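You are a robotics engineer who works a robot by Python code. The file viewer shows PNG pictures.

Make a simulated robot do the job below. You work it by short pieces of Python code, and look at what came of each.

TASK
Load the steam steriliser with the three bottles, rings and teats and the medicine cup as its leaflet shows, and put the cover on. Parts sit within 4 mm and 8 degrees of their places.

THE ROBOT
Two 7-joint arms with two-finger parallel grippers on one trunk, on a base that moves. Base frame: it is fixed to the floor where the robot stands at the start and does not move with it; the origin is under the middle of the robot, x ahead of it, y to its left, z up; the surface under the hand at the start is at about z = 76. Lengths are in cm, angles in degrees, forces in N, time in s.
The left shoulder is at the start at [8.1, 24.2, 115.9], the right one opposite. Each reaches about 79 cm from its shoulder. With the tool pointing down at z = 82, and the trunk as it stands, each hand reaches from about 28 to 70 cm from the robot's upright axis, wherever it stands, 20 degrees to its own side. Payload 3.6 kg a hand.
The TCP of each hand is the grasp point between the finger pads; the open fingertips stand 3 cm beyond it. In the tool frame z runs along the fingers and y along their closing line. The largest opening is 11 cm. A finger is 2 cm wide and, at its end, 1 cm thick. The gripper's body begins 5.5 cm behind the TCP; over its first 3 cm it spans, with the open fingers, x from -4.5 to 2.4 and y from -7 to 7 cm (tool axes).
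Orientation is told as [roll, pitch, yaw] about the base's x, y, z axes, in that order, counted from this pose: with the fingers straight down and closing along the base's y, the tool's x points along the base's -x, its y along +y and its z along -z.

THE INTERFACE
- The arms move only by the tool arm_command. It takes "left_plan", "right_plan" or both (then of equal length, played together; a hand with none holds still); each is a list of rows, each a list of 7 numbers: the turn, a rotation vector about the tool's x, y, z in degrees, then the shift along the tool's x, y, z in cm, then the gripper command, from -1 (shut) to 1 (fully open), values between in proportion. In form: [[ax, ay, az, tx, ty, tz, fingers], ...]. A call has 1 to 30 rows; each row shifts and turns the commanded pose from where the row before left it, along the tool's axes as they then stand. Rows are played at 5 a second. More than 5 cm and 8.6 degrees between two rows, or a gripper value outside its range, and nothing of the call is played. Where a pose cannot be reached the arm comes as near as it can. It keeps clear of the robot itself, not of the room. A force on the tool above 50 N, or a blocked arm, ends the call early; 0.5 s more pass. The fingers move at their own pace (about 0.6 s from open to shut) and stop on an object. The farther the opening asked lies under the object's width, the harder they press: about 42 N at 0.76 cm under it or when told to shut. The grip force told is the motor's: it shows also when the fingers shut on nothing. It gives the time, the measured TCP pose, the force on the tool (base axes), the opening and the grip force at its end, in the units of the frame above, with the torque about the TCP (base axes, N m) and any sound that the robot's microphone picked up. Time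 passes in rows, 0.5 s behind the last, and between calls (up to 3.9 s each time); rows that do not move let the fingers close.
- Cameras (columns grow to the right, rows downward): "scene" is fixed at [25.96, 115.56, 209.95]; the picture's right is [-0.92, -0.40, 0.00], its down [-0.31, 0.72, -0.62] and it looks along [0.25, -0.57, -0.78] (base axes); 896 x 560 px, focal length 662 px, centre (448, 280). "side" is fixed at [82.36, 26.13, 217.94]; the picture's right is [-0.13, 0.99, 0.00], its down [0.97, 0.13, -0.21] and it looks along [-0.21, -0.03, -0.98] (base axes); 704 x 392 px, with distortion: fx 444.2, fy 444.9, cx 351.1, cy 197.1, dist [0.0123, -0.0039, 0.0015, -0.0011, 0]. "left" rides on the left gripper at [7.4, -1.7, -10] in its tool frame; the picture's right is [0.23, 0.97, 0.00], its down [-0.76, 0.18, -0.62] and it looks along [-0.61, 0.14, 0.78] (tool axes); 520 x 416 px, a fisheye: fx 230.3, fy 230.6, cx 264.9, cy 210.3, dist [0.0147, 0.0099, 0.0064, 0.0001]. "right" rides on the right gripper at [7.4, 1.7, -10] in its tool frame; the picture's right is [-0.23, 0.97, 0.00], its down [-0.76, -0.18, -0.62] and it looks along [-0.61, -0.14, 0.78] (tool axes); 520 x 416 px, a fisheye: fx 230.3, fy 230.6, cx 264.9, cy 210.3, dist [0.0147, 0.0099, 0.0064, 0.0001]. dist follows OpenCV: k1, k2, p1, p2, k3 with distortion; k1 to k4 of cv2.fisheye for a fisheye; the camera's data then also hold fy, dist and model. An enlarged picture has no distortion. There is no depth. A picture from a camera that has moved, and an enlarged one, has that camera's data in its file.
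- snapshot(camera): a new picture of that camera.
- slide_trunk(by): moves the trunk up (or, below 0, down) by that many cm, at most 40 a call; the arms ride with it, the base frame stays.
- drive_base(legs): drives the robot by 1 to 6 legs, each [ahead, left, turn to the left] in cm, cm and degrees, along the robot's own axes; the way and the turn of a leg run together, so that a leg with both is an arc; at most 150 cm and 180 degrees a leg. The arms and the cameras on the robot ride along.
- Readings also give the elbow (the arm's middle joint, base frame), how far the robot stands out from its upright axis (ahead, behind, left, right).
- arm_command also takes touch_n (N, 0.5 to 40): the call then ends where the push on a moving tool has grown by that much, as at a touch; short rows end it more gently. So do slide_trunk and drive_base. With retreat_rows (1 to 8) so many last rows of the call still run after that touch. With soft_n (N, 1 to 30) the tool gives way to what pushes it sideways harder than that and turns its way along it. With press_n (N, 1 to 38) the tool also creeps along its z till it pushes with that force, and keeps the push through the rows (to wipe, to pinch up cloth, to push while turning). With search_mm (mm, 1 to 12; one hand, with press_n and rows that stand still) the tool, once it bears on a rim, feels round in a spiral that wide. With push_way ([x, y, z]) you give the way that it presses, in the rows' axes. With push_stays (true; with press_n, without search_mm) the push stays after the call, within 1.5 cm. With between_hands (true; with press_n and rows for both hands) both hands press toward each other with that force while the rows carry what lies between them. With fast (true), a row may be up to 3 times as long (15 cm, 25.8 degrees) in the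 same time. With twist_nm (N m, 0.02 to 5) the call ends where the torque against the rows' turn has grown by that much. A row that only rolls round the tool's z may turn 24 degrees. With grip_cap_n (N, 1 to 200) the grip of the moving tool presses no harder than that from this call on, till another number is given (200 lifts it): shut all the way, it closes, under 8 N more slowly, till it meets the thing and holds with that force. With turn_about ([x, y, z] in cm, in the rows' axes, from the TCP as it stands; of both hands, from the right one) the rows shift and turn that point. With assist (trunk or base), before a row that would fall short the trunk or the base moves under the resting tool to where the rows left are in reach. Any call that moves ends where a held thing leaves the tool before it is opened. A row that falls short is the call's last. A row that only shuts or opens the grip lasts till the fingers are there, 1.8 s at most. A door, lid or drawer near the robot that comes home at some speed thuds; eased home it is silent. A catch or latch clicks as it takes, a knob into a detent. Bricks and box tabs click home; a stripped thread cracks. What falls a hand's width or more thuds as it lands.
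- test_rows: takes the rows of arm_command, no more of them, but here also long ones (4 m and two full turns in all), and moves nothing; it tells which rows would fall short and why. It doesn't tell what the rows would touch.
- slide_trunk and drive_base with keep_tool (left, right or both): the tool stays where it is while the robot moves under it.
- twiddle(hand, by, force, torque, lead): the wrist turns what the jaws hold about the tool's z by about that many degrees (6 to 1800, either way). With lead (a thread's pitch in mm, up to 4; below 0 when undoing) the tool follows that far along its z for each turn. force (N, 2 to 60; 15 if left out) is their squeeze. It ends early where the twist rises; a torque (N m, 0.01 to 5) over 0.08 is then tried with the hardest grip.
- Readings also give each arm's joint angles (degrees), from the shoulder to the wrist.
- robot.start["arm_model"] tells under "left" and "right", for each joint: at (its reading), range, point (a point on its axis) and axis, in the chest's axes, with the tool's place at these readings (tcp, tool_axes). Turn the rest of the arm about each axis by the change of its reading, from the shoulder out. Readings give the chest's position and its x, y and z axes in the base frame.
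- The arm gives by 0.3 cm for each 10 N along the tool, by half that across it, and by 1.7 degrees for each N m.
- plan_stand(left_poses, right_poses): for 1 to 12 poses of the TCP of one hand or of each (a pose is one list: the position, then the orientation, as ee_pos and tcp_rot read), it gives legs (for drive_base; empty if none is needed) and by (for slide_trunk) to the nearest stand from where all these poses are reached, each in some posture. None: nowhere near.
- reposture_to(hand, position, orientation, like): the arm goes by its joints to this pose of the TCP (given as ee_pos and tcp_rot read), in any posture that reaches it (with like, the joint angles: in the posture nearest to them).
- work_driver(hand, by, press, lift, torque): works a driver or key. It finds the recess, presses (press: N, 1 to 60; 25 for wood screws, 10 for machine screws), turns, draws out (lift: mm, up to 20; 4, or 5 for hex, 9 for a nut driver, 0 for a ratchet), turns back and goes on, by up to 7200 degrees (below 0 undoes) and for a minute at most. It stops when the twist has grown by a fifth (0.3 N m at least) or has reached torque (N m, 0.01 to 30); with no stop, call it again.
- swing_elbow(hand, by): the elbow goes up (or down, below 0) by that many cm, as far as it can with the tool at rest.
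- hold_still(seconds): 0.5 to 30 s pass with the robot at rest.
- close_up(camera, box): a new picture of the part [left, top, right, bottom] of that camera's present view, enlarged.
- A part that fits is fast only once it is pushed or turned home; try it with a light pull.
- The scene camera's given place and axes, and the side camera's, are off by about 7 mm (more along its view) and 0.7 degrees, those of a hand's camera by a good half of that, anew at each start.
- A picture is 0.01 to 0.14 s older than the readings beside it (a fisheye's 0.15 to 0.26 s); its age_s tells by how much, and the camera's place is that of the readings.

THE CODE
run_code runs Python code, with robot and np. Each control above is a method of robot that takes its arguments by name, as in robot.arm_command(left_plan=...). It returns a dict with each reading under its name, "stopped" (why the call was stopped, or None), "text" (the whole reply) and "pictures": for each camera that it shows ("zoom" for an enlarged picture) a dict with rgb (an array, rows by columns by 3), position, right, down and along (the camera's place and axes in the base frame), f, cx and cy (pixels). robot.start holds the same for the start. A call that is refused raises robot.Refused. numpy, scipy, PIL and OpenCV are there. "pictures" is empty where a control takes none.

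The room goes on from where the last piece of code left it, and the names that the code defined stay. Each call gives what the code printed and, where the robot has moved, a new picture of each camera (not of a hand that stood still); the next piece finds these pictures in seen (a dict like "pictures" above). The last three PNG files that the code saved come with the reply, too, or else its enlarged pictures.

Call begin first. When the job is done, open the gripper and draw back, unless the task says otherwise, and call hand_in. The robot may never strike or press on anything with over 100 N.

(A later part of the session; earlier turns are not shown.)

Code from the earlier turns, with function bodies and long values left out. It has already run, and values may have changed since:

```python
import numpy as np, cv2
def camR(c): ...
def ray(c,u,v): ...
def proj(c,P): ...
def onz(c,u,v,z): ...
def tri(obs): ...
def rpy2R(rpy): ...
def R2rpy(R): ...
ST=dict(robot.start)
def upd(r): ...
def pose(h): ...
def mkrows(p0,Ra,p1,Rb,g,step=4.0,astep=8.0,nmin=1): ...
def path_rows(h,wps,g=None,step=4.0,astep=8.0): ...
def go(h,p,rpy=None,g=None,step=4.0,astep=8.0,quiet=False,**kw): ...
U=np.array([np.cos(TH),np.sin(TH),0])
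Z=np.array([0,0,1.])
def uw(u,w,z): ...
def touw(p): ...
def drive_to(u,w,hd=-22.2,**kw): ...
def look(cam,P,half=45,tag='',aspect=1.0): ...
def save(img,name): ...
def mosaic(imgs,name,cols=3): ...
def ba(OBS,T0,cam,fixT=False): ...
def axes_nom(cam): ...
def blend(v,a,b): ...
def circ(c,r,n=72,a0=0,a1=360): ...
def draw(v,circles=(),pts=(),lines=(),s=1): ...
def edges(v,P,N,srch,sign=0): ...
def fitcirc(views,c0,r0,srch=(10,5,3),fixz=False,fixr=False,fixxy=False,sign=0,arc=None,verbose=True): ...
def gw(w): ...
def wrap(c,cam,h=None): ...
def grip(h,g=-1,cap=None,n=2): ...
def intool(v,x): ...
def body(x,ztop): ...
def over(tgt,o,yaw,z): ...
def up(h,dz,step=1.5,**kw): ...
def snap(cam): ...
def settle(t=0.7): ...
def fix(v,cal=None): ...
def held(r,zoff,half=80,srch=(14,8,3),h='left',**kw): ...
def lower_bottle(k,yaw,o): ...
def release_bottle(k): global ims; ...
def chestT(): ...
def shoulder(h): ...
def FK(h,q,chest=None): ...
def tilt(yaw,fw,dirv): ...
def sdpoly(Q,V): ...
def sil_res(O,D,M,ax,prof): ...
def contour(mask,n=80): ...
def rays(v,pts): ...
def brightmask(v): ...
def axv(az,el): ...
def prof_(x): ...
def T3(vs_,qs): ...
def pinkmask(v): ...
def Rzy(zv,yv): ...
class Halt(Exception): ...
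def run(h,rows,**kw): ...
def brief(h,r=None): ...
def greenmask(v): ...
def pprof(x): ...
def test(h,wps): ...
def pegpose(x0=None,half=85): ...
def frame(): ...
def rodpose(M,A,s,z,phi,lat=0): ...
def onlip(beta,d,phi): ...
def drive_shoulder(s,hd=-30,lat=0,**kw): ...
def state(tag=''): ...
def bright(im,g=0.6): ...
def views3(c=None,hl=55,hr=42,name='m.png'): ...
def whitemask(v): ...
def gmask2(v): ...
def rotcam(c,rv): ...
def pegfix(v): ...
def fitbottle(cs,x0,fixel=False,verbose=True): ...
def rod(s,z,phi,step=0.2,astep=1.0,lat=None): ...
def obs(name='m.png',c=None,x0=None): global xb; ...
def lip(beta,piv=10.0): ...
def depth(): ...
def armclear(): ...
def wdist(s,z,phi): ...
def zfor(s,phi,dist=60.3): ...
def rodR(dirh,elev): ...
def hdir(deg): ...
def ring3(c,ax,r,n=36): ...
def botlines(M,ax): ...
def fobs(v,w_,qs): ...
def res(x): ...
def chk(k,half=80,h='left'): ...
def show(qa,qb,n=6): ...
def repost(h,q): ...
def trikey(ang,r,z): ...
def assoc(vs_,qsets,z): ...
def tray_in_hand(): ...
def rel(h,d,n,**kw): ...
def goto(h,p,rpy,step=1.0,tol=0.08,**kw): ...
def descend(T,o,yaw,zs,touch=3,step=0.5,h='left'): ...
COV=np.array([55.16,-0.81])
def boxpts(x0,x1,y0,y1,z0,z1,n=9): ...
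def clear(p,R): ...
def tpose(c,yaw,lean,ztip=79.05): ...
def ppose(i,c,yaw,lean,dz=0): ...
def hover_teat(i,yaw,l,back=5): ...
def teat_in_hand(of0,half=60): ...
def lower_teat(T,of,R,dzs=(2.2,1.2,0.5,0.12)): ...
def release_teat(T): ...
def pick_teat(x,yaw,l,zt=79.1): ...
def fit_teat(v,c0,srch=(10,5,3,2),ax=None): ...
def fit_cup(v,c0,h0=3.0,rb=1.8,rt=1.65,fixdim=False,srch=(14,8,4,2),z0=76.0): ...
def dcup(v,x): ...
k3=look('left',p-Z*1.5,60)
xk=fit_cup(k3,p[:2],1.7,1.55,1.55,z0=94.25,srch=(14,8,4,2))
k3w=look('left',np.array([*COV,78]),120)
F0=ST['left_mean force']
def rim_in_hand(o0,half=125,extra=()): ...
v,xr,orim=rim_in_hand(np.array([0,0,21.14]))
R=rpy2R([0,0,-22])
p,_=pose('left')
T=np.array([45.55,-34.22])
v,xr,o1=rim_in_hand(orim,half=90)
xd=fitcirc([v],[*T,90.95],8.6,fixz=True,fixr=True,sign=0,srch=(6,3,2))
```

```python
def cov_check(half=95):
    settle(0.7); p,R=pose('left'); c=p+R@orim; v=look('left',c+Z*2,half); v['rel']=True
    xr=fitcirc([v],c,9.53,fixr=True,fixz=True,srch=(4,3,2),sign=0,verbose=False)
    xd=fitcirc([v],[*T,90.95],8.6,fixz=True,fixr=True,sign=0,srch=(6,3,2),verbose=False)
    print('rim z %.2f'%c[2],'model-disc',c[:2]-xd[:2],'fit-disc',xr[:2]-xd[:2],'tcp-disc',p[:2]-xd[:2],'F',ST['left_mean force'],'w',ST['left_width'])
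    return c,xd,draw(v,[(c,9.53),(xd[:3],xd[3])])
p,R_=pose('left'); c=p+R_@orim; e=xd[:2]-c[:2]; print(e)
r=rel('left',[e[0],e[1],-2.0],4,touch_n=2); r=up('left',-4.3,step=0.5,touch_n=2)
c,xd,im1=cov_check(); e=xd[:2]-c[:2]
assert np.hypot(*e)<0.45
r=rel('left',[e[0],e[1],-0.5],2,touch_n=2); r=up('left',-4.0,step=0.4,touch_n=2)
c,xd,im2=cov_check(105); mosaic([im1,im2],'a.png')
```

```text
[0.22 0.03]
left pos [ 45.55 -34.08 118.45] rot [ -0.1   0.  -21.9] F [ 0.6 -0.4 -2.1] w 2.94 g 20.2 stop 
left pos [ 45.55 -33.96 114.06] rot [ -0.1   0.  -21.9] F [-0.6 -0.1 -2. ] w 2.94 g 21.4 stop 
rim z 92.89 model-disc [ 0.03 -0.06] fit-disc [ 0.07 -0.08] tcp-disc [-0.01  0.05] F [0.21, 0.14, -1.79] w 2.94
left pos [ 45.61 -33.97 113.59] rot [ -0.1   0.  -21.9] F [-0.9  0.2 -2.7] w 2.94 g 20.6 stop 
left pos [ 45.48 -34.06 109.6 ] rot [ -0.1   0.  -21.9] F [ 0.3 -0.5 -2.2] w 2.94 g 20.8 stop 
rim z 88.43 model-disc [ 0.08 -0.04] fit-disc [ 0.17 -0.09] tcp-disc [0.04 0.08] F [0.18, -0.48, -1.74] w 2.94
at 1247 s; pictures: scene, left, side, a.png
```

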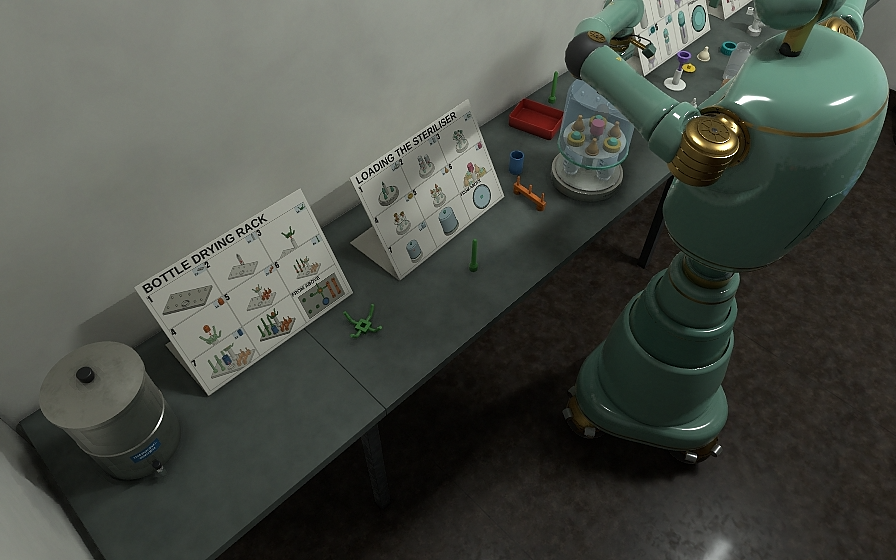

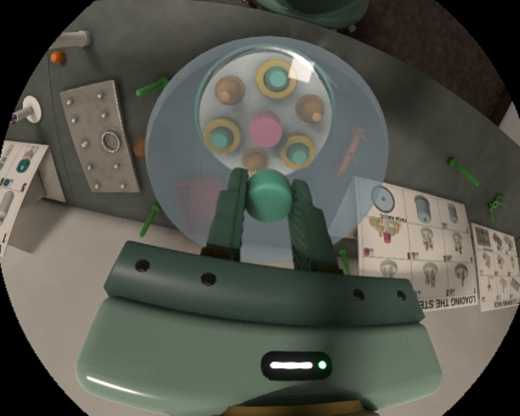

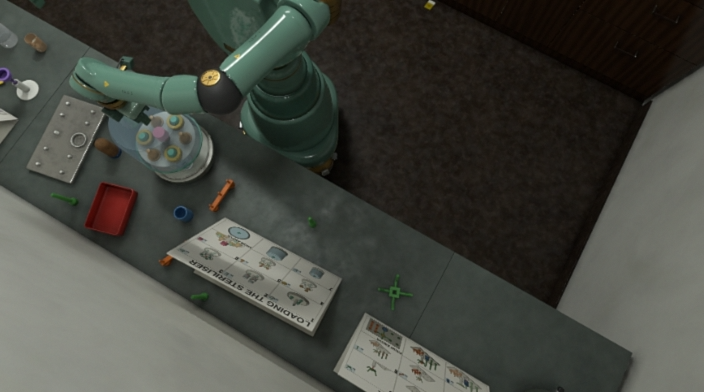

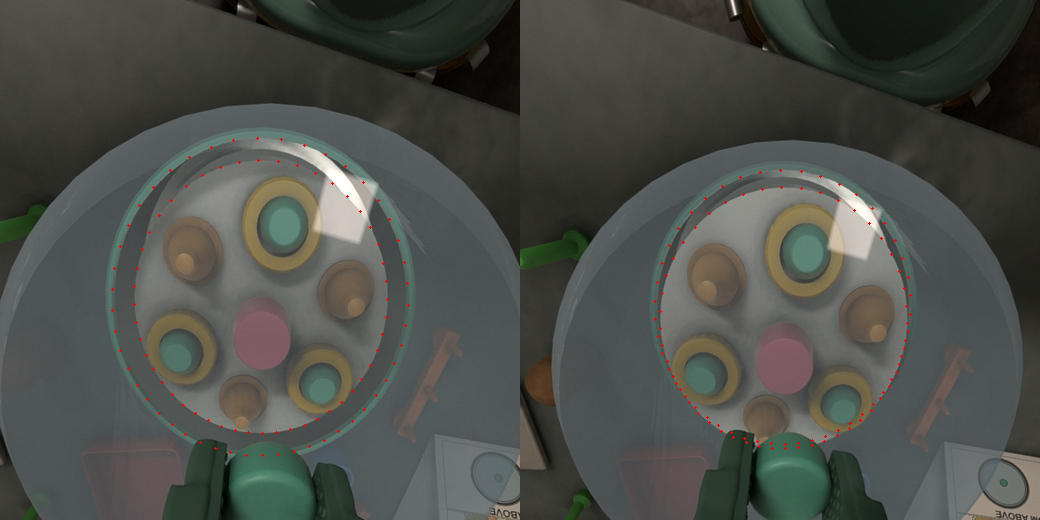

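```python
r=rel('left',[-0.06,0.03,-0.5],2,touch_n=2); r=up('left',-6.7,step=0.4,touch_n=2); assert not r['stopped']
c,xd,im1=cov_check(115); e=xd[:2]-c[:2]
s=look('scene',np.array([*T,86]),45); save(s['rgb'],'b.png'); save(im1,'a.png')
```

```text
left pos [ 45.41 -33.99 109.09] rot [ -0.1   0.  -21.9] F [-0.6  0.5 -2.2] w 2.94 g 19.9 stop 
left pos [ 45.5  -34.03 102.43] rot [ -0.1   0.  -21.9] F [ 1.2  0.5 -1.7] w 2.94 g 20.6 stop 
rim z 81.28 model-disc [-0.02  0.01] fit-disc [0.01 0.05] tcp-disc [-0.06  0.12] F [0.04, -0.24, -1.62] w 2.94
at 1252 s; pictures: scene, left, side, b.png, a.png
```

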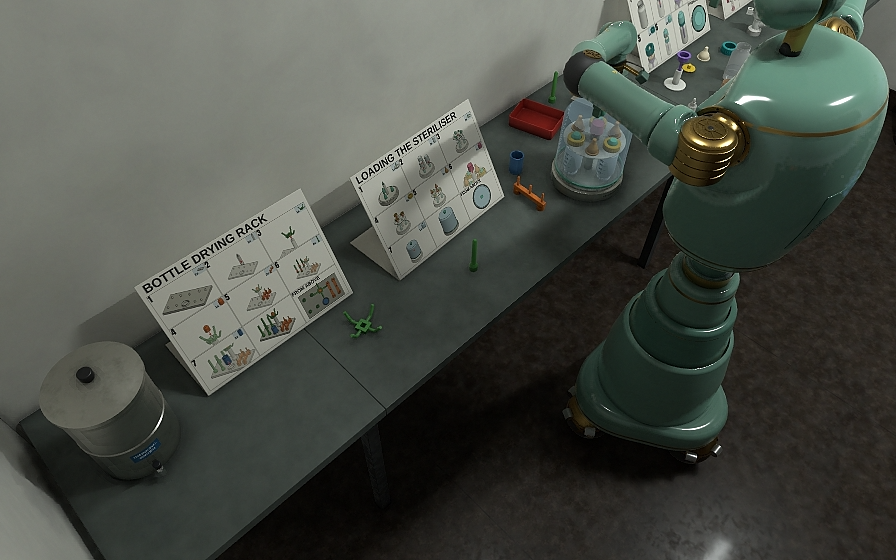

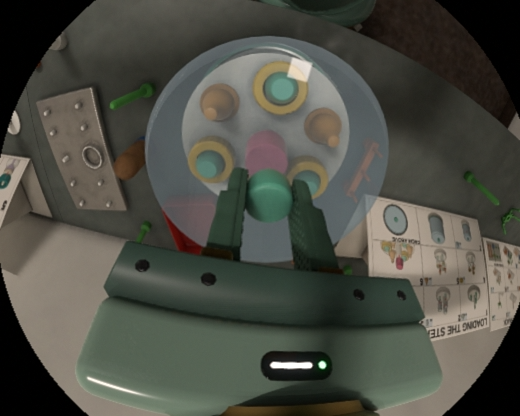

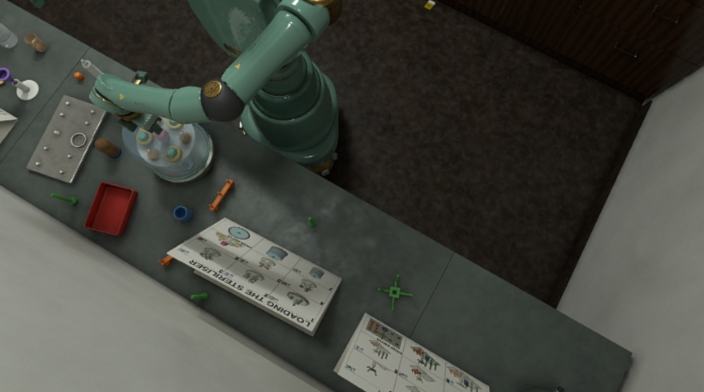

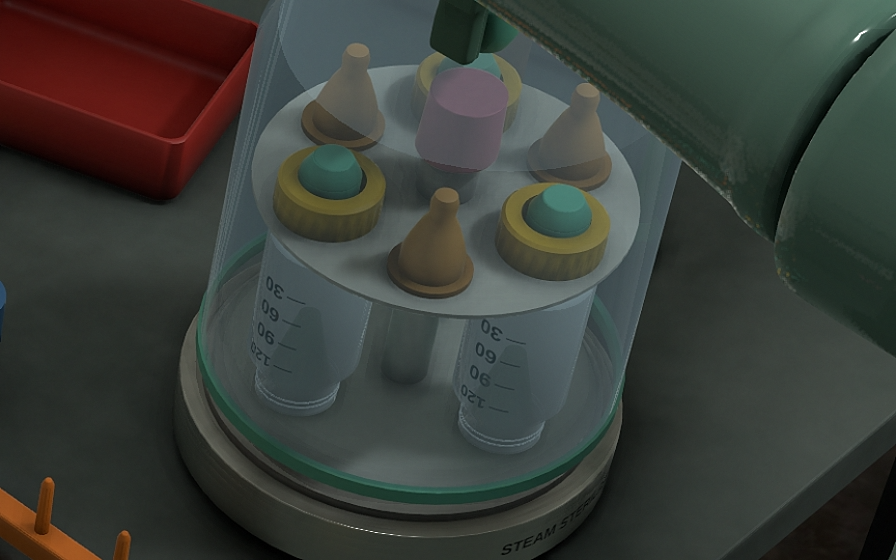

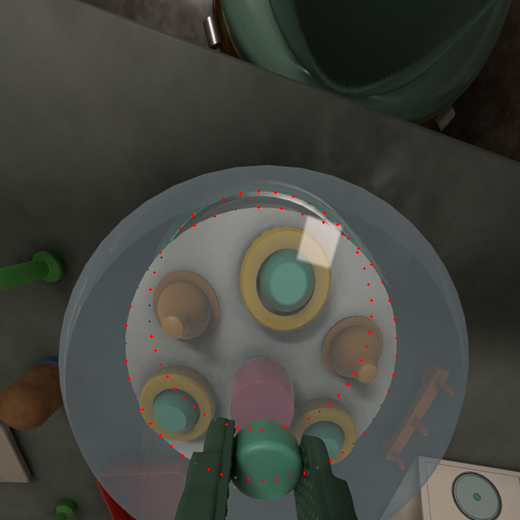

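```python
r=up('left',-2.8,step=0.1,touch_n=4); print([l for l in r['text'].split('\n') if 'heard' in l])
c,xd,im1=cov_check(115); print('rim bottom',c[2]-0.3,ST['left_ft_torque'])
s=look('scene',np.array([*T,82]),45); save(s['rgb'],'b.png'); s2=look('right',np.array([*T,84]),45); mosaic([im1,s2['rgb']],'a.png')
```

```text
left pos [ 45.5  -34.   100.84] rot [  0.    0.1 -22.1] F [ 0.4 -0.1 -0.1] w 2.94 g 20.4 stop stopped in row 21 (left hand): the force on the tool changed by as much as was asked; the 
[]
rim z 79.66 model-disc [-0.03 -0.  ] fit-disc [-0.03  0.02] tcp-disc [-0.07  0.11] F [-0.16, 0.44, -1.55] w 2.94
rim bottom 79.362903015005 [0.03, 0.01, -0.02]
at 1258 s; pictures: scene, left, side, b.png, a.png
```

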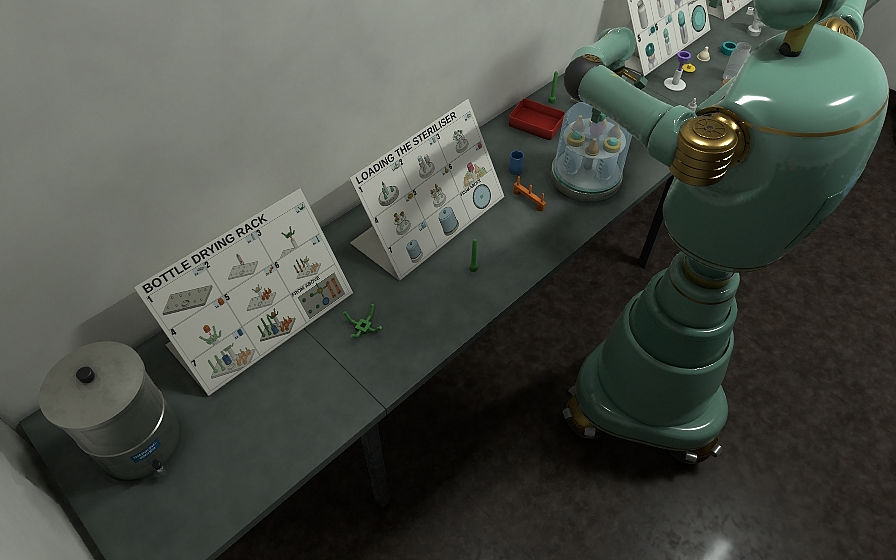

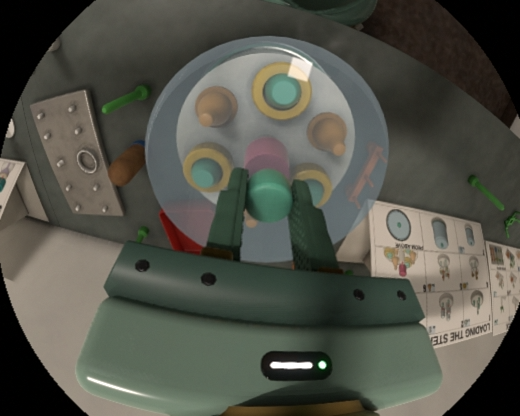

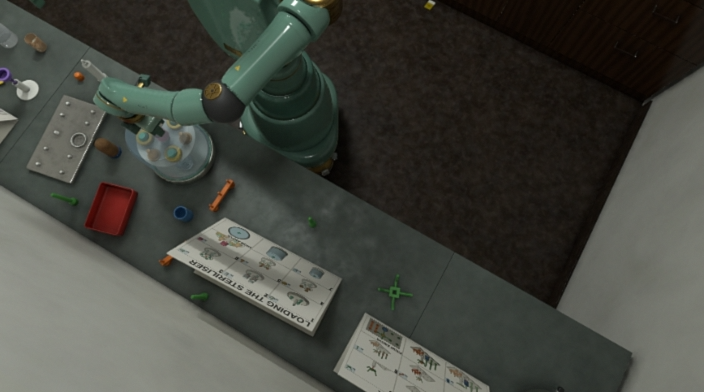

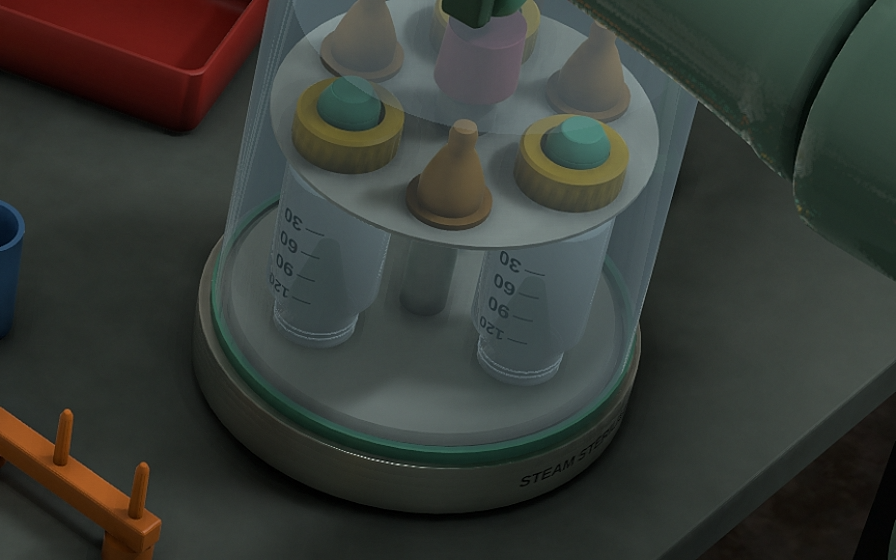

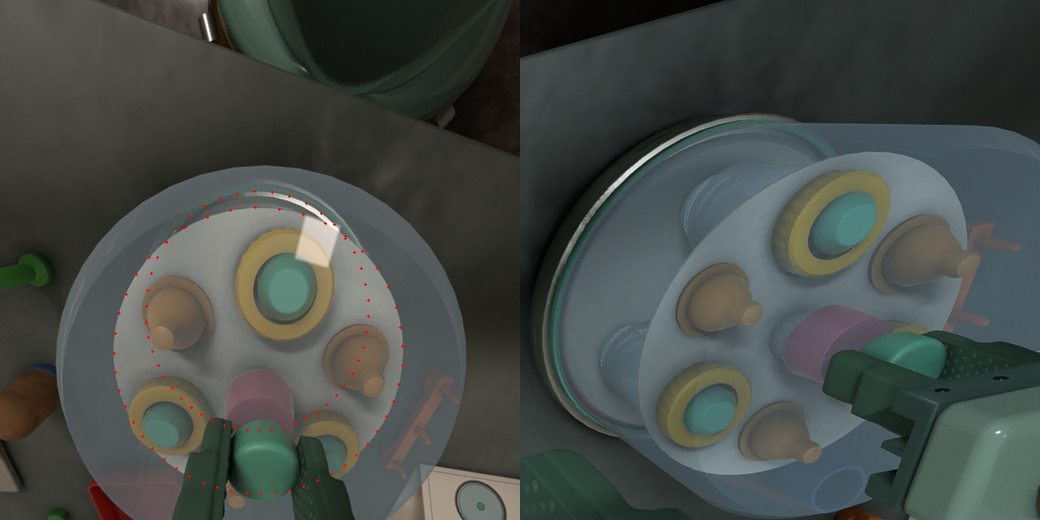

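```python
for k in range(5):
    r=up('left',-0.1,step=0.1); r=settle(0.5); print(pose('left')[0],ST['left_mean force'],ST['left_ft_torque'],ST['left_width'])
    if ST['left_mean force'][2]>9: break
s=look('scene',np.array([*T,82]),45); save(s['rgb'],'b.png')
```

```text
left pos [ 45.49 -34.01 100.85] rot [ -0.1   0.  -22.1] F [-0.3 -0.1 -1.6] w 2.94 g 20.8 stop 
[ 45.48 -33.97 100.84] [-0.15, -0.24, -0.08] [0.1, 0.06, -0.04] 2.94
left pos [ 45.48 -33.97 100.83] rot [  0.    0.1 -22.1] F [ 1.4 -1.4  1.7] w 2.94 g 20.6 stop 
[ 45.5  -34.01 100.81] [0.05, -0.87, 0.92] [0.15, 0.02, 0.03] 2.94
left pos [ 45.5  -34.   100.82] rot [  0.    0.1 -22.1] F [ 0.4 -1.8  5.1] w 2.94 g 20.5 stop 
[ 45.49 -33.99 100.81] [0.69, -2.04, 3.69] [0.21, 0.06, 0.02] 2.94
left pos [ 45.5  -34.02 100.8 ] rot [  0.1   0.1 -22.1] F [ 1.  -0.4  5.8] w 2.94 g 20.3 stop 
[ 45.5  -34.02 100.8 ] [1.68, 0.46, 5.88] [0.12, 0.07, -0.04] 2.94
left pos [ 45.5  -34.02 100.8 ] rot [  0.1   0.1 -22.1] F [-0.1 -1.   7.3] w 2.94 g 20.8 stop 
[ 45.5  -34.02 100.8 ] [1.13, -0.94, 8.23] [0.24, 0.04, 0.01] 2.94
at 1262 s; pictures: scene, side, b.png
```

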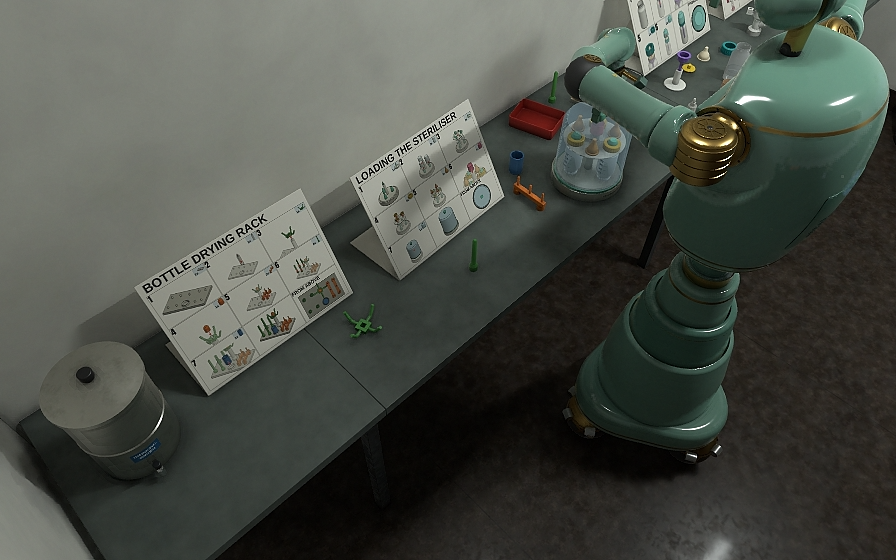

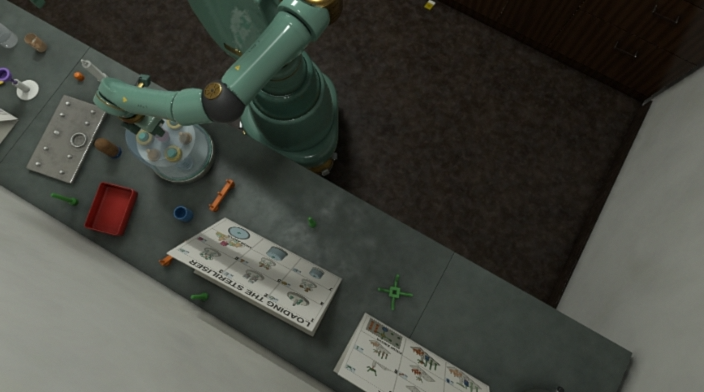

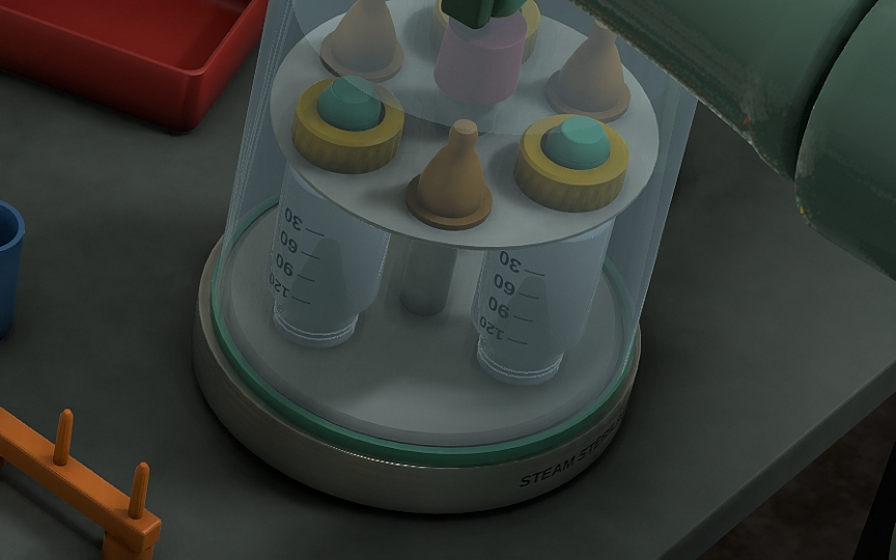

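```python
up('left',0.35,step=0.12); settle(0.5); print(ST['left_mean force'])
grip('left',gw(5.0),n=4); settle(0.5)
up('left',4,step=0.5); up('left',8,step=1.5); grip('left',1,n=2)
go('left',uw(50,8,110),tilt(-100,0,U),step=3); settle()
f1=look('left',np.array([*T,85]),85)
f2=look('scene',np.array([*T,87]),52); f3=look('side',np.array([*T,85]),48); f4=look('right',np.array([*T,85]),55)
save(f2['rgb'],'b.png'); mosaic([f1['rgb'],f4['rgb'],f3['rgb']],'a.png')
```

```text
left pos [ 45.47 -34.   100.81] rot [  0.    0.  -22.1] F [ 0.8 -1.3  1. ] w 2.94 g 20.8 stop 
[0.01, -1.07, 1.28]
left pos [ 45.61 -34.   100.74] rot [ -0.3  -0.3 -21.9] F [ 0.  -0.8  0.5] w 5.04 g 0.1 stop 
left pos [ 45.65 -34.09 104.8 ] rot [ -0.3  -0.3 -21.9] F [ 1.3 -0.3 -0.4] w 5.04 g 0.1 stop 
left pos [ 45.63 -34.12 112.91] rot [ -0.3  -0.3 -21.9] F [ 0.8 -0.2 -0.1] w 5.04 g 0.1 stop 
left pos [ 45.56 -34.09 112.71] rot [ -0.3  -0.2 -21.9] F [ 0.3 -0.2 -0.1] w 10.94 g 0.2 stop 
left pos [ 49.2  -11.34 110.01] rot [   0.1    0.2 -100.3] F [ 0.1 -0.6 -0.5] w 10.94 g 0.0 stop
at 1272 s; pictures: scene, left, side, b.png
```

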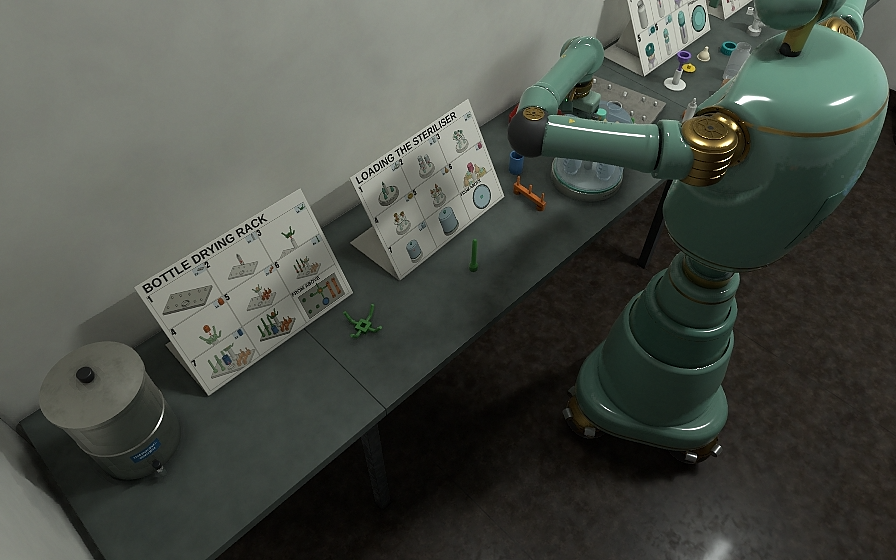

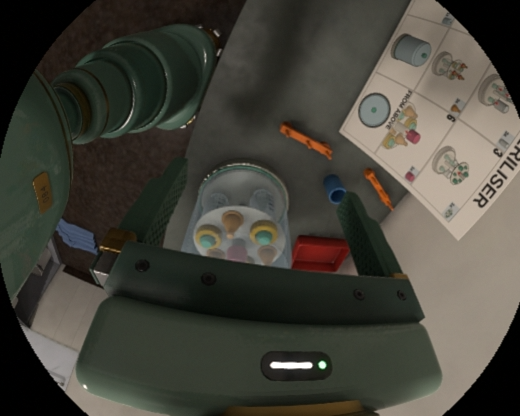

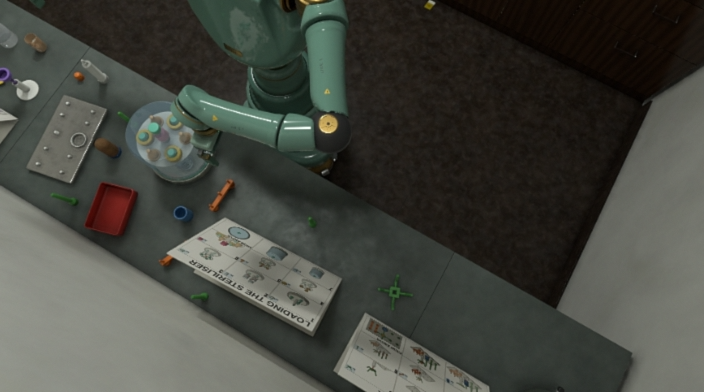

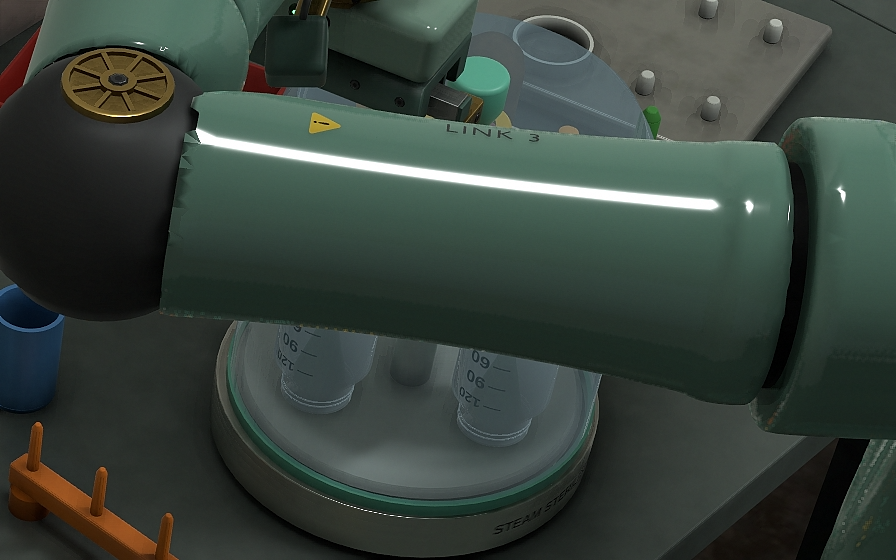

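```python
save(f1['rgb'],'c.png')
xr=fitcirc([f1],[*T,79.6],9.53,fixr=True,fixz=True,srch=(4,3,2),sign=0,arc=[(-80,80)]); xd=fitcirc([f1],[*T,90.95],8.6,fixz=True,fixr=True,sign=0,srch=(6,3,2),arc=[(-80,80)])
go('left',uw(44,14,116),[0,0,-22],step=3)
drive_to(-12,-7,hd=-22.2); settle()
g1=look('scene',np.array([*T,88]),55); g2=look('left',np.array([*T,86]),50); g3=look('right',np.array([*T,86]),50)
a=robot.start['pictures']; b={c:robot.snapshot(camera=c)['pictures'][c]['rgb'] for c in('scene','side')}
mosaic([a['scene']['rgb'],b['scene']],'a.png',1)
mosaic([g1['rgb'],np.hstack([g2['rgb'],g3['rgb']])],'b.png',1)
```

```text
circle [ 45.46 -34.22  79.6    9.53] n 39 med 0.007
circle [ 45.62 -34.12  90.95   8.6 ] n 44 med 0.003
left pos [ 46.2   -3.7  116.07] rot [ -0.4   0.1 -21.9] F [ 0.   0.1 -0.5] w 10.94 g 0.1 stop 
base [-12.02  -6.95] -22.4 None
at 1277 s; pictures: scene, right, left, side, c.png, a.png, b.png
```

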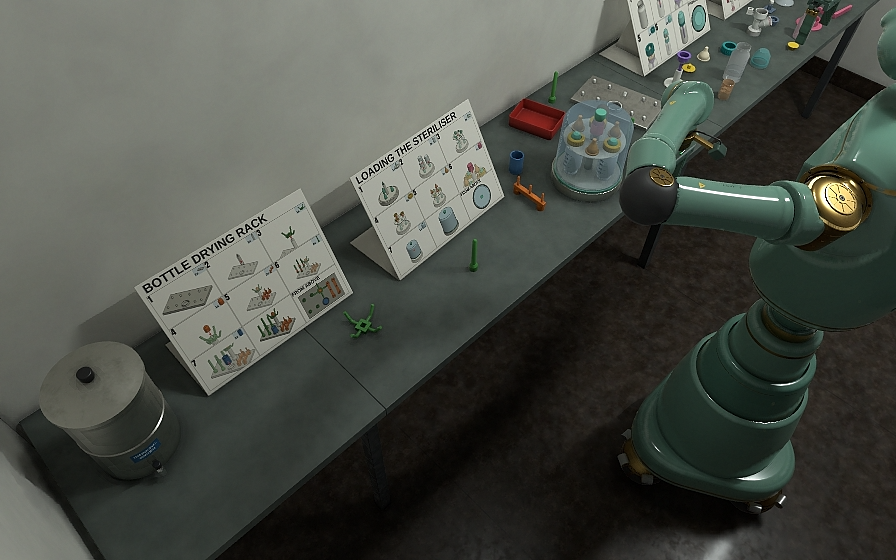

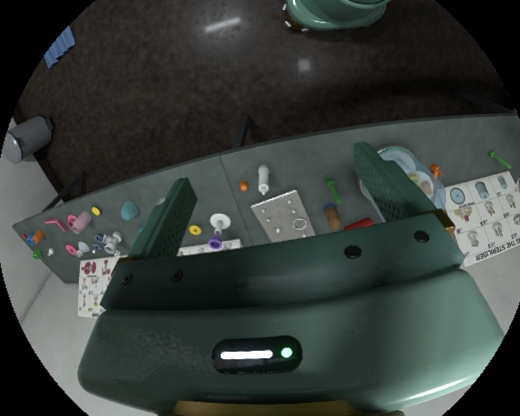

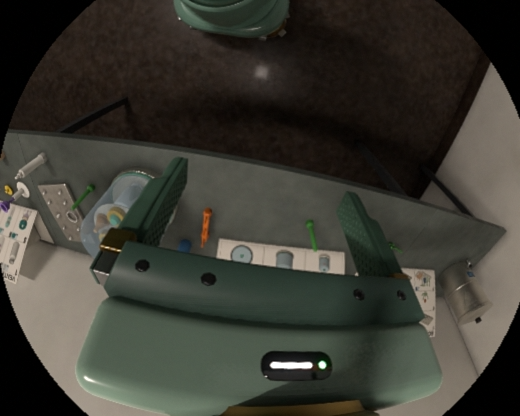

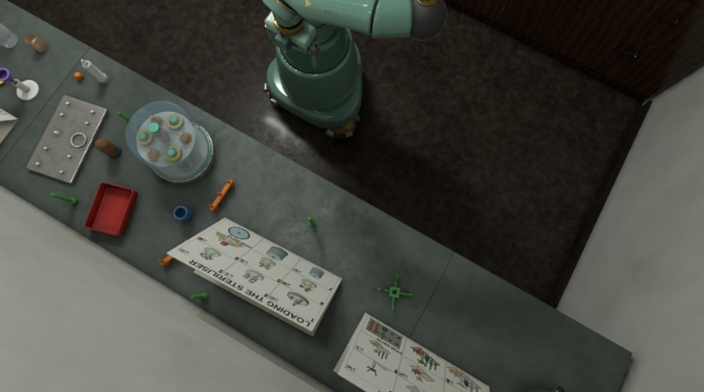

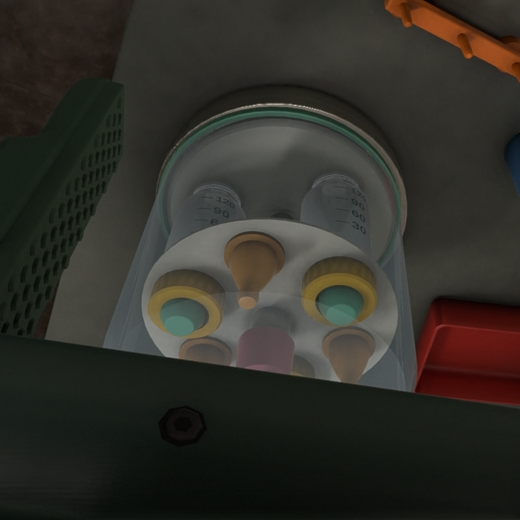

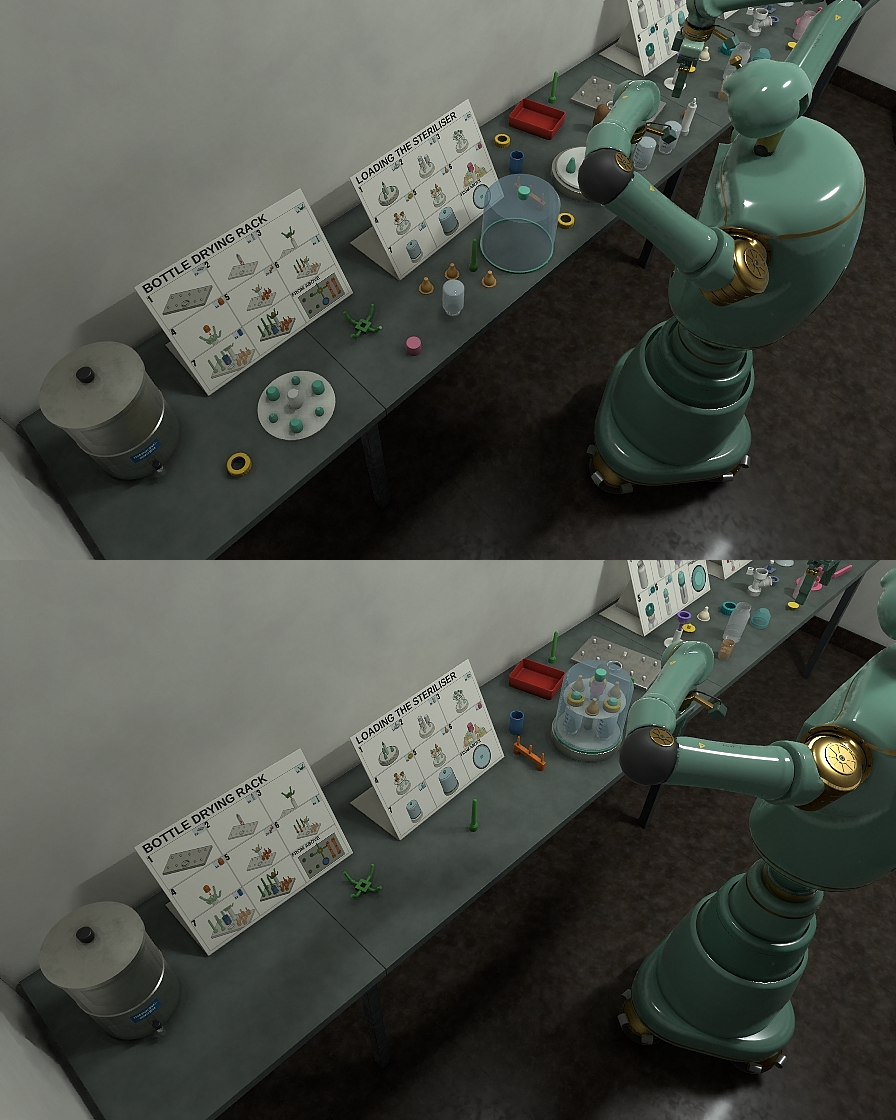

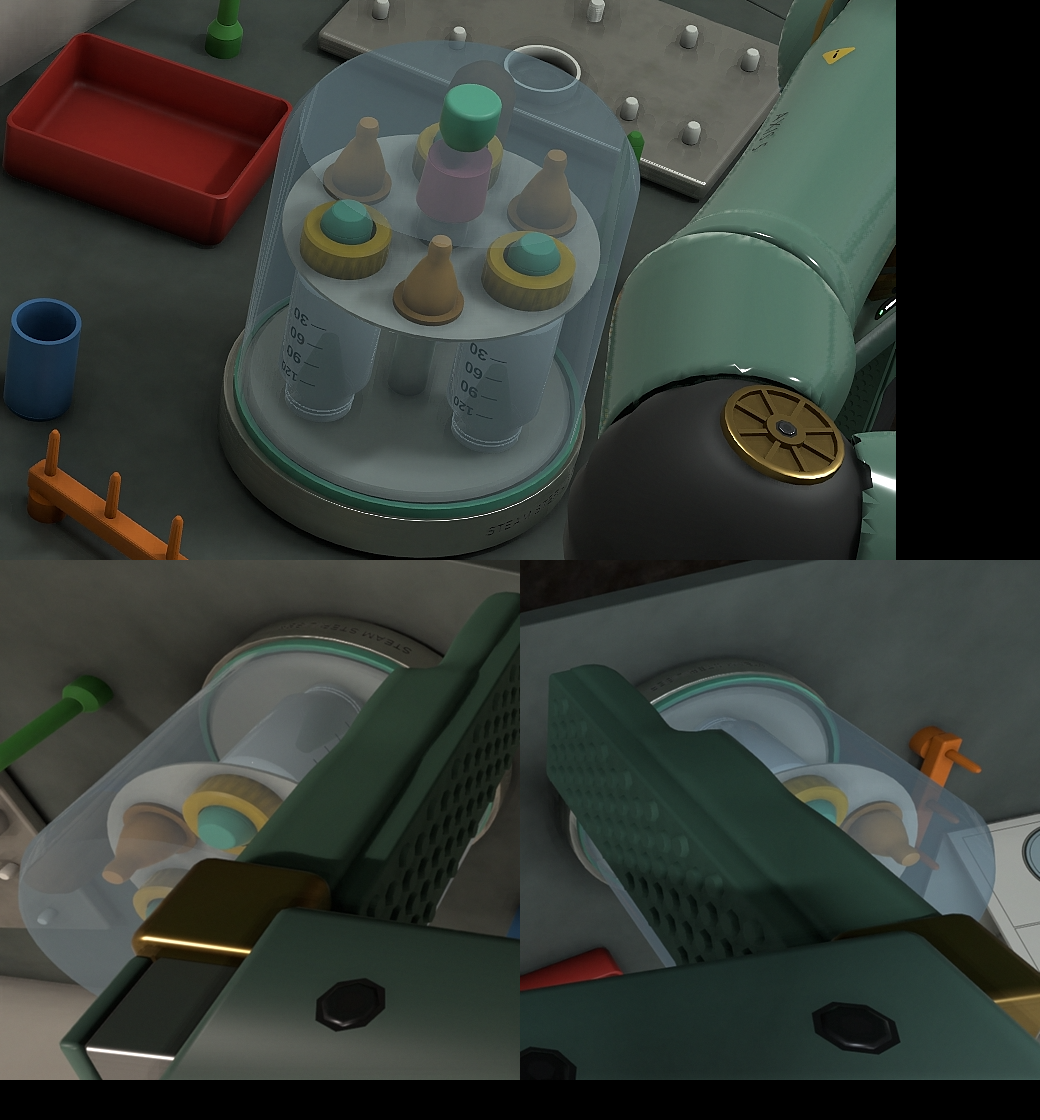

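Request:
hand_in()

```text
Handed in.
```

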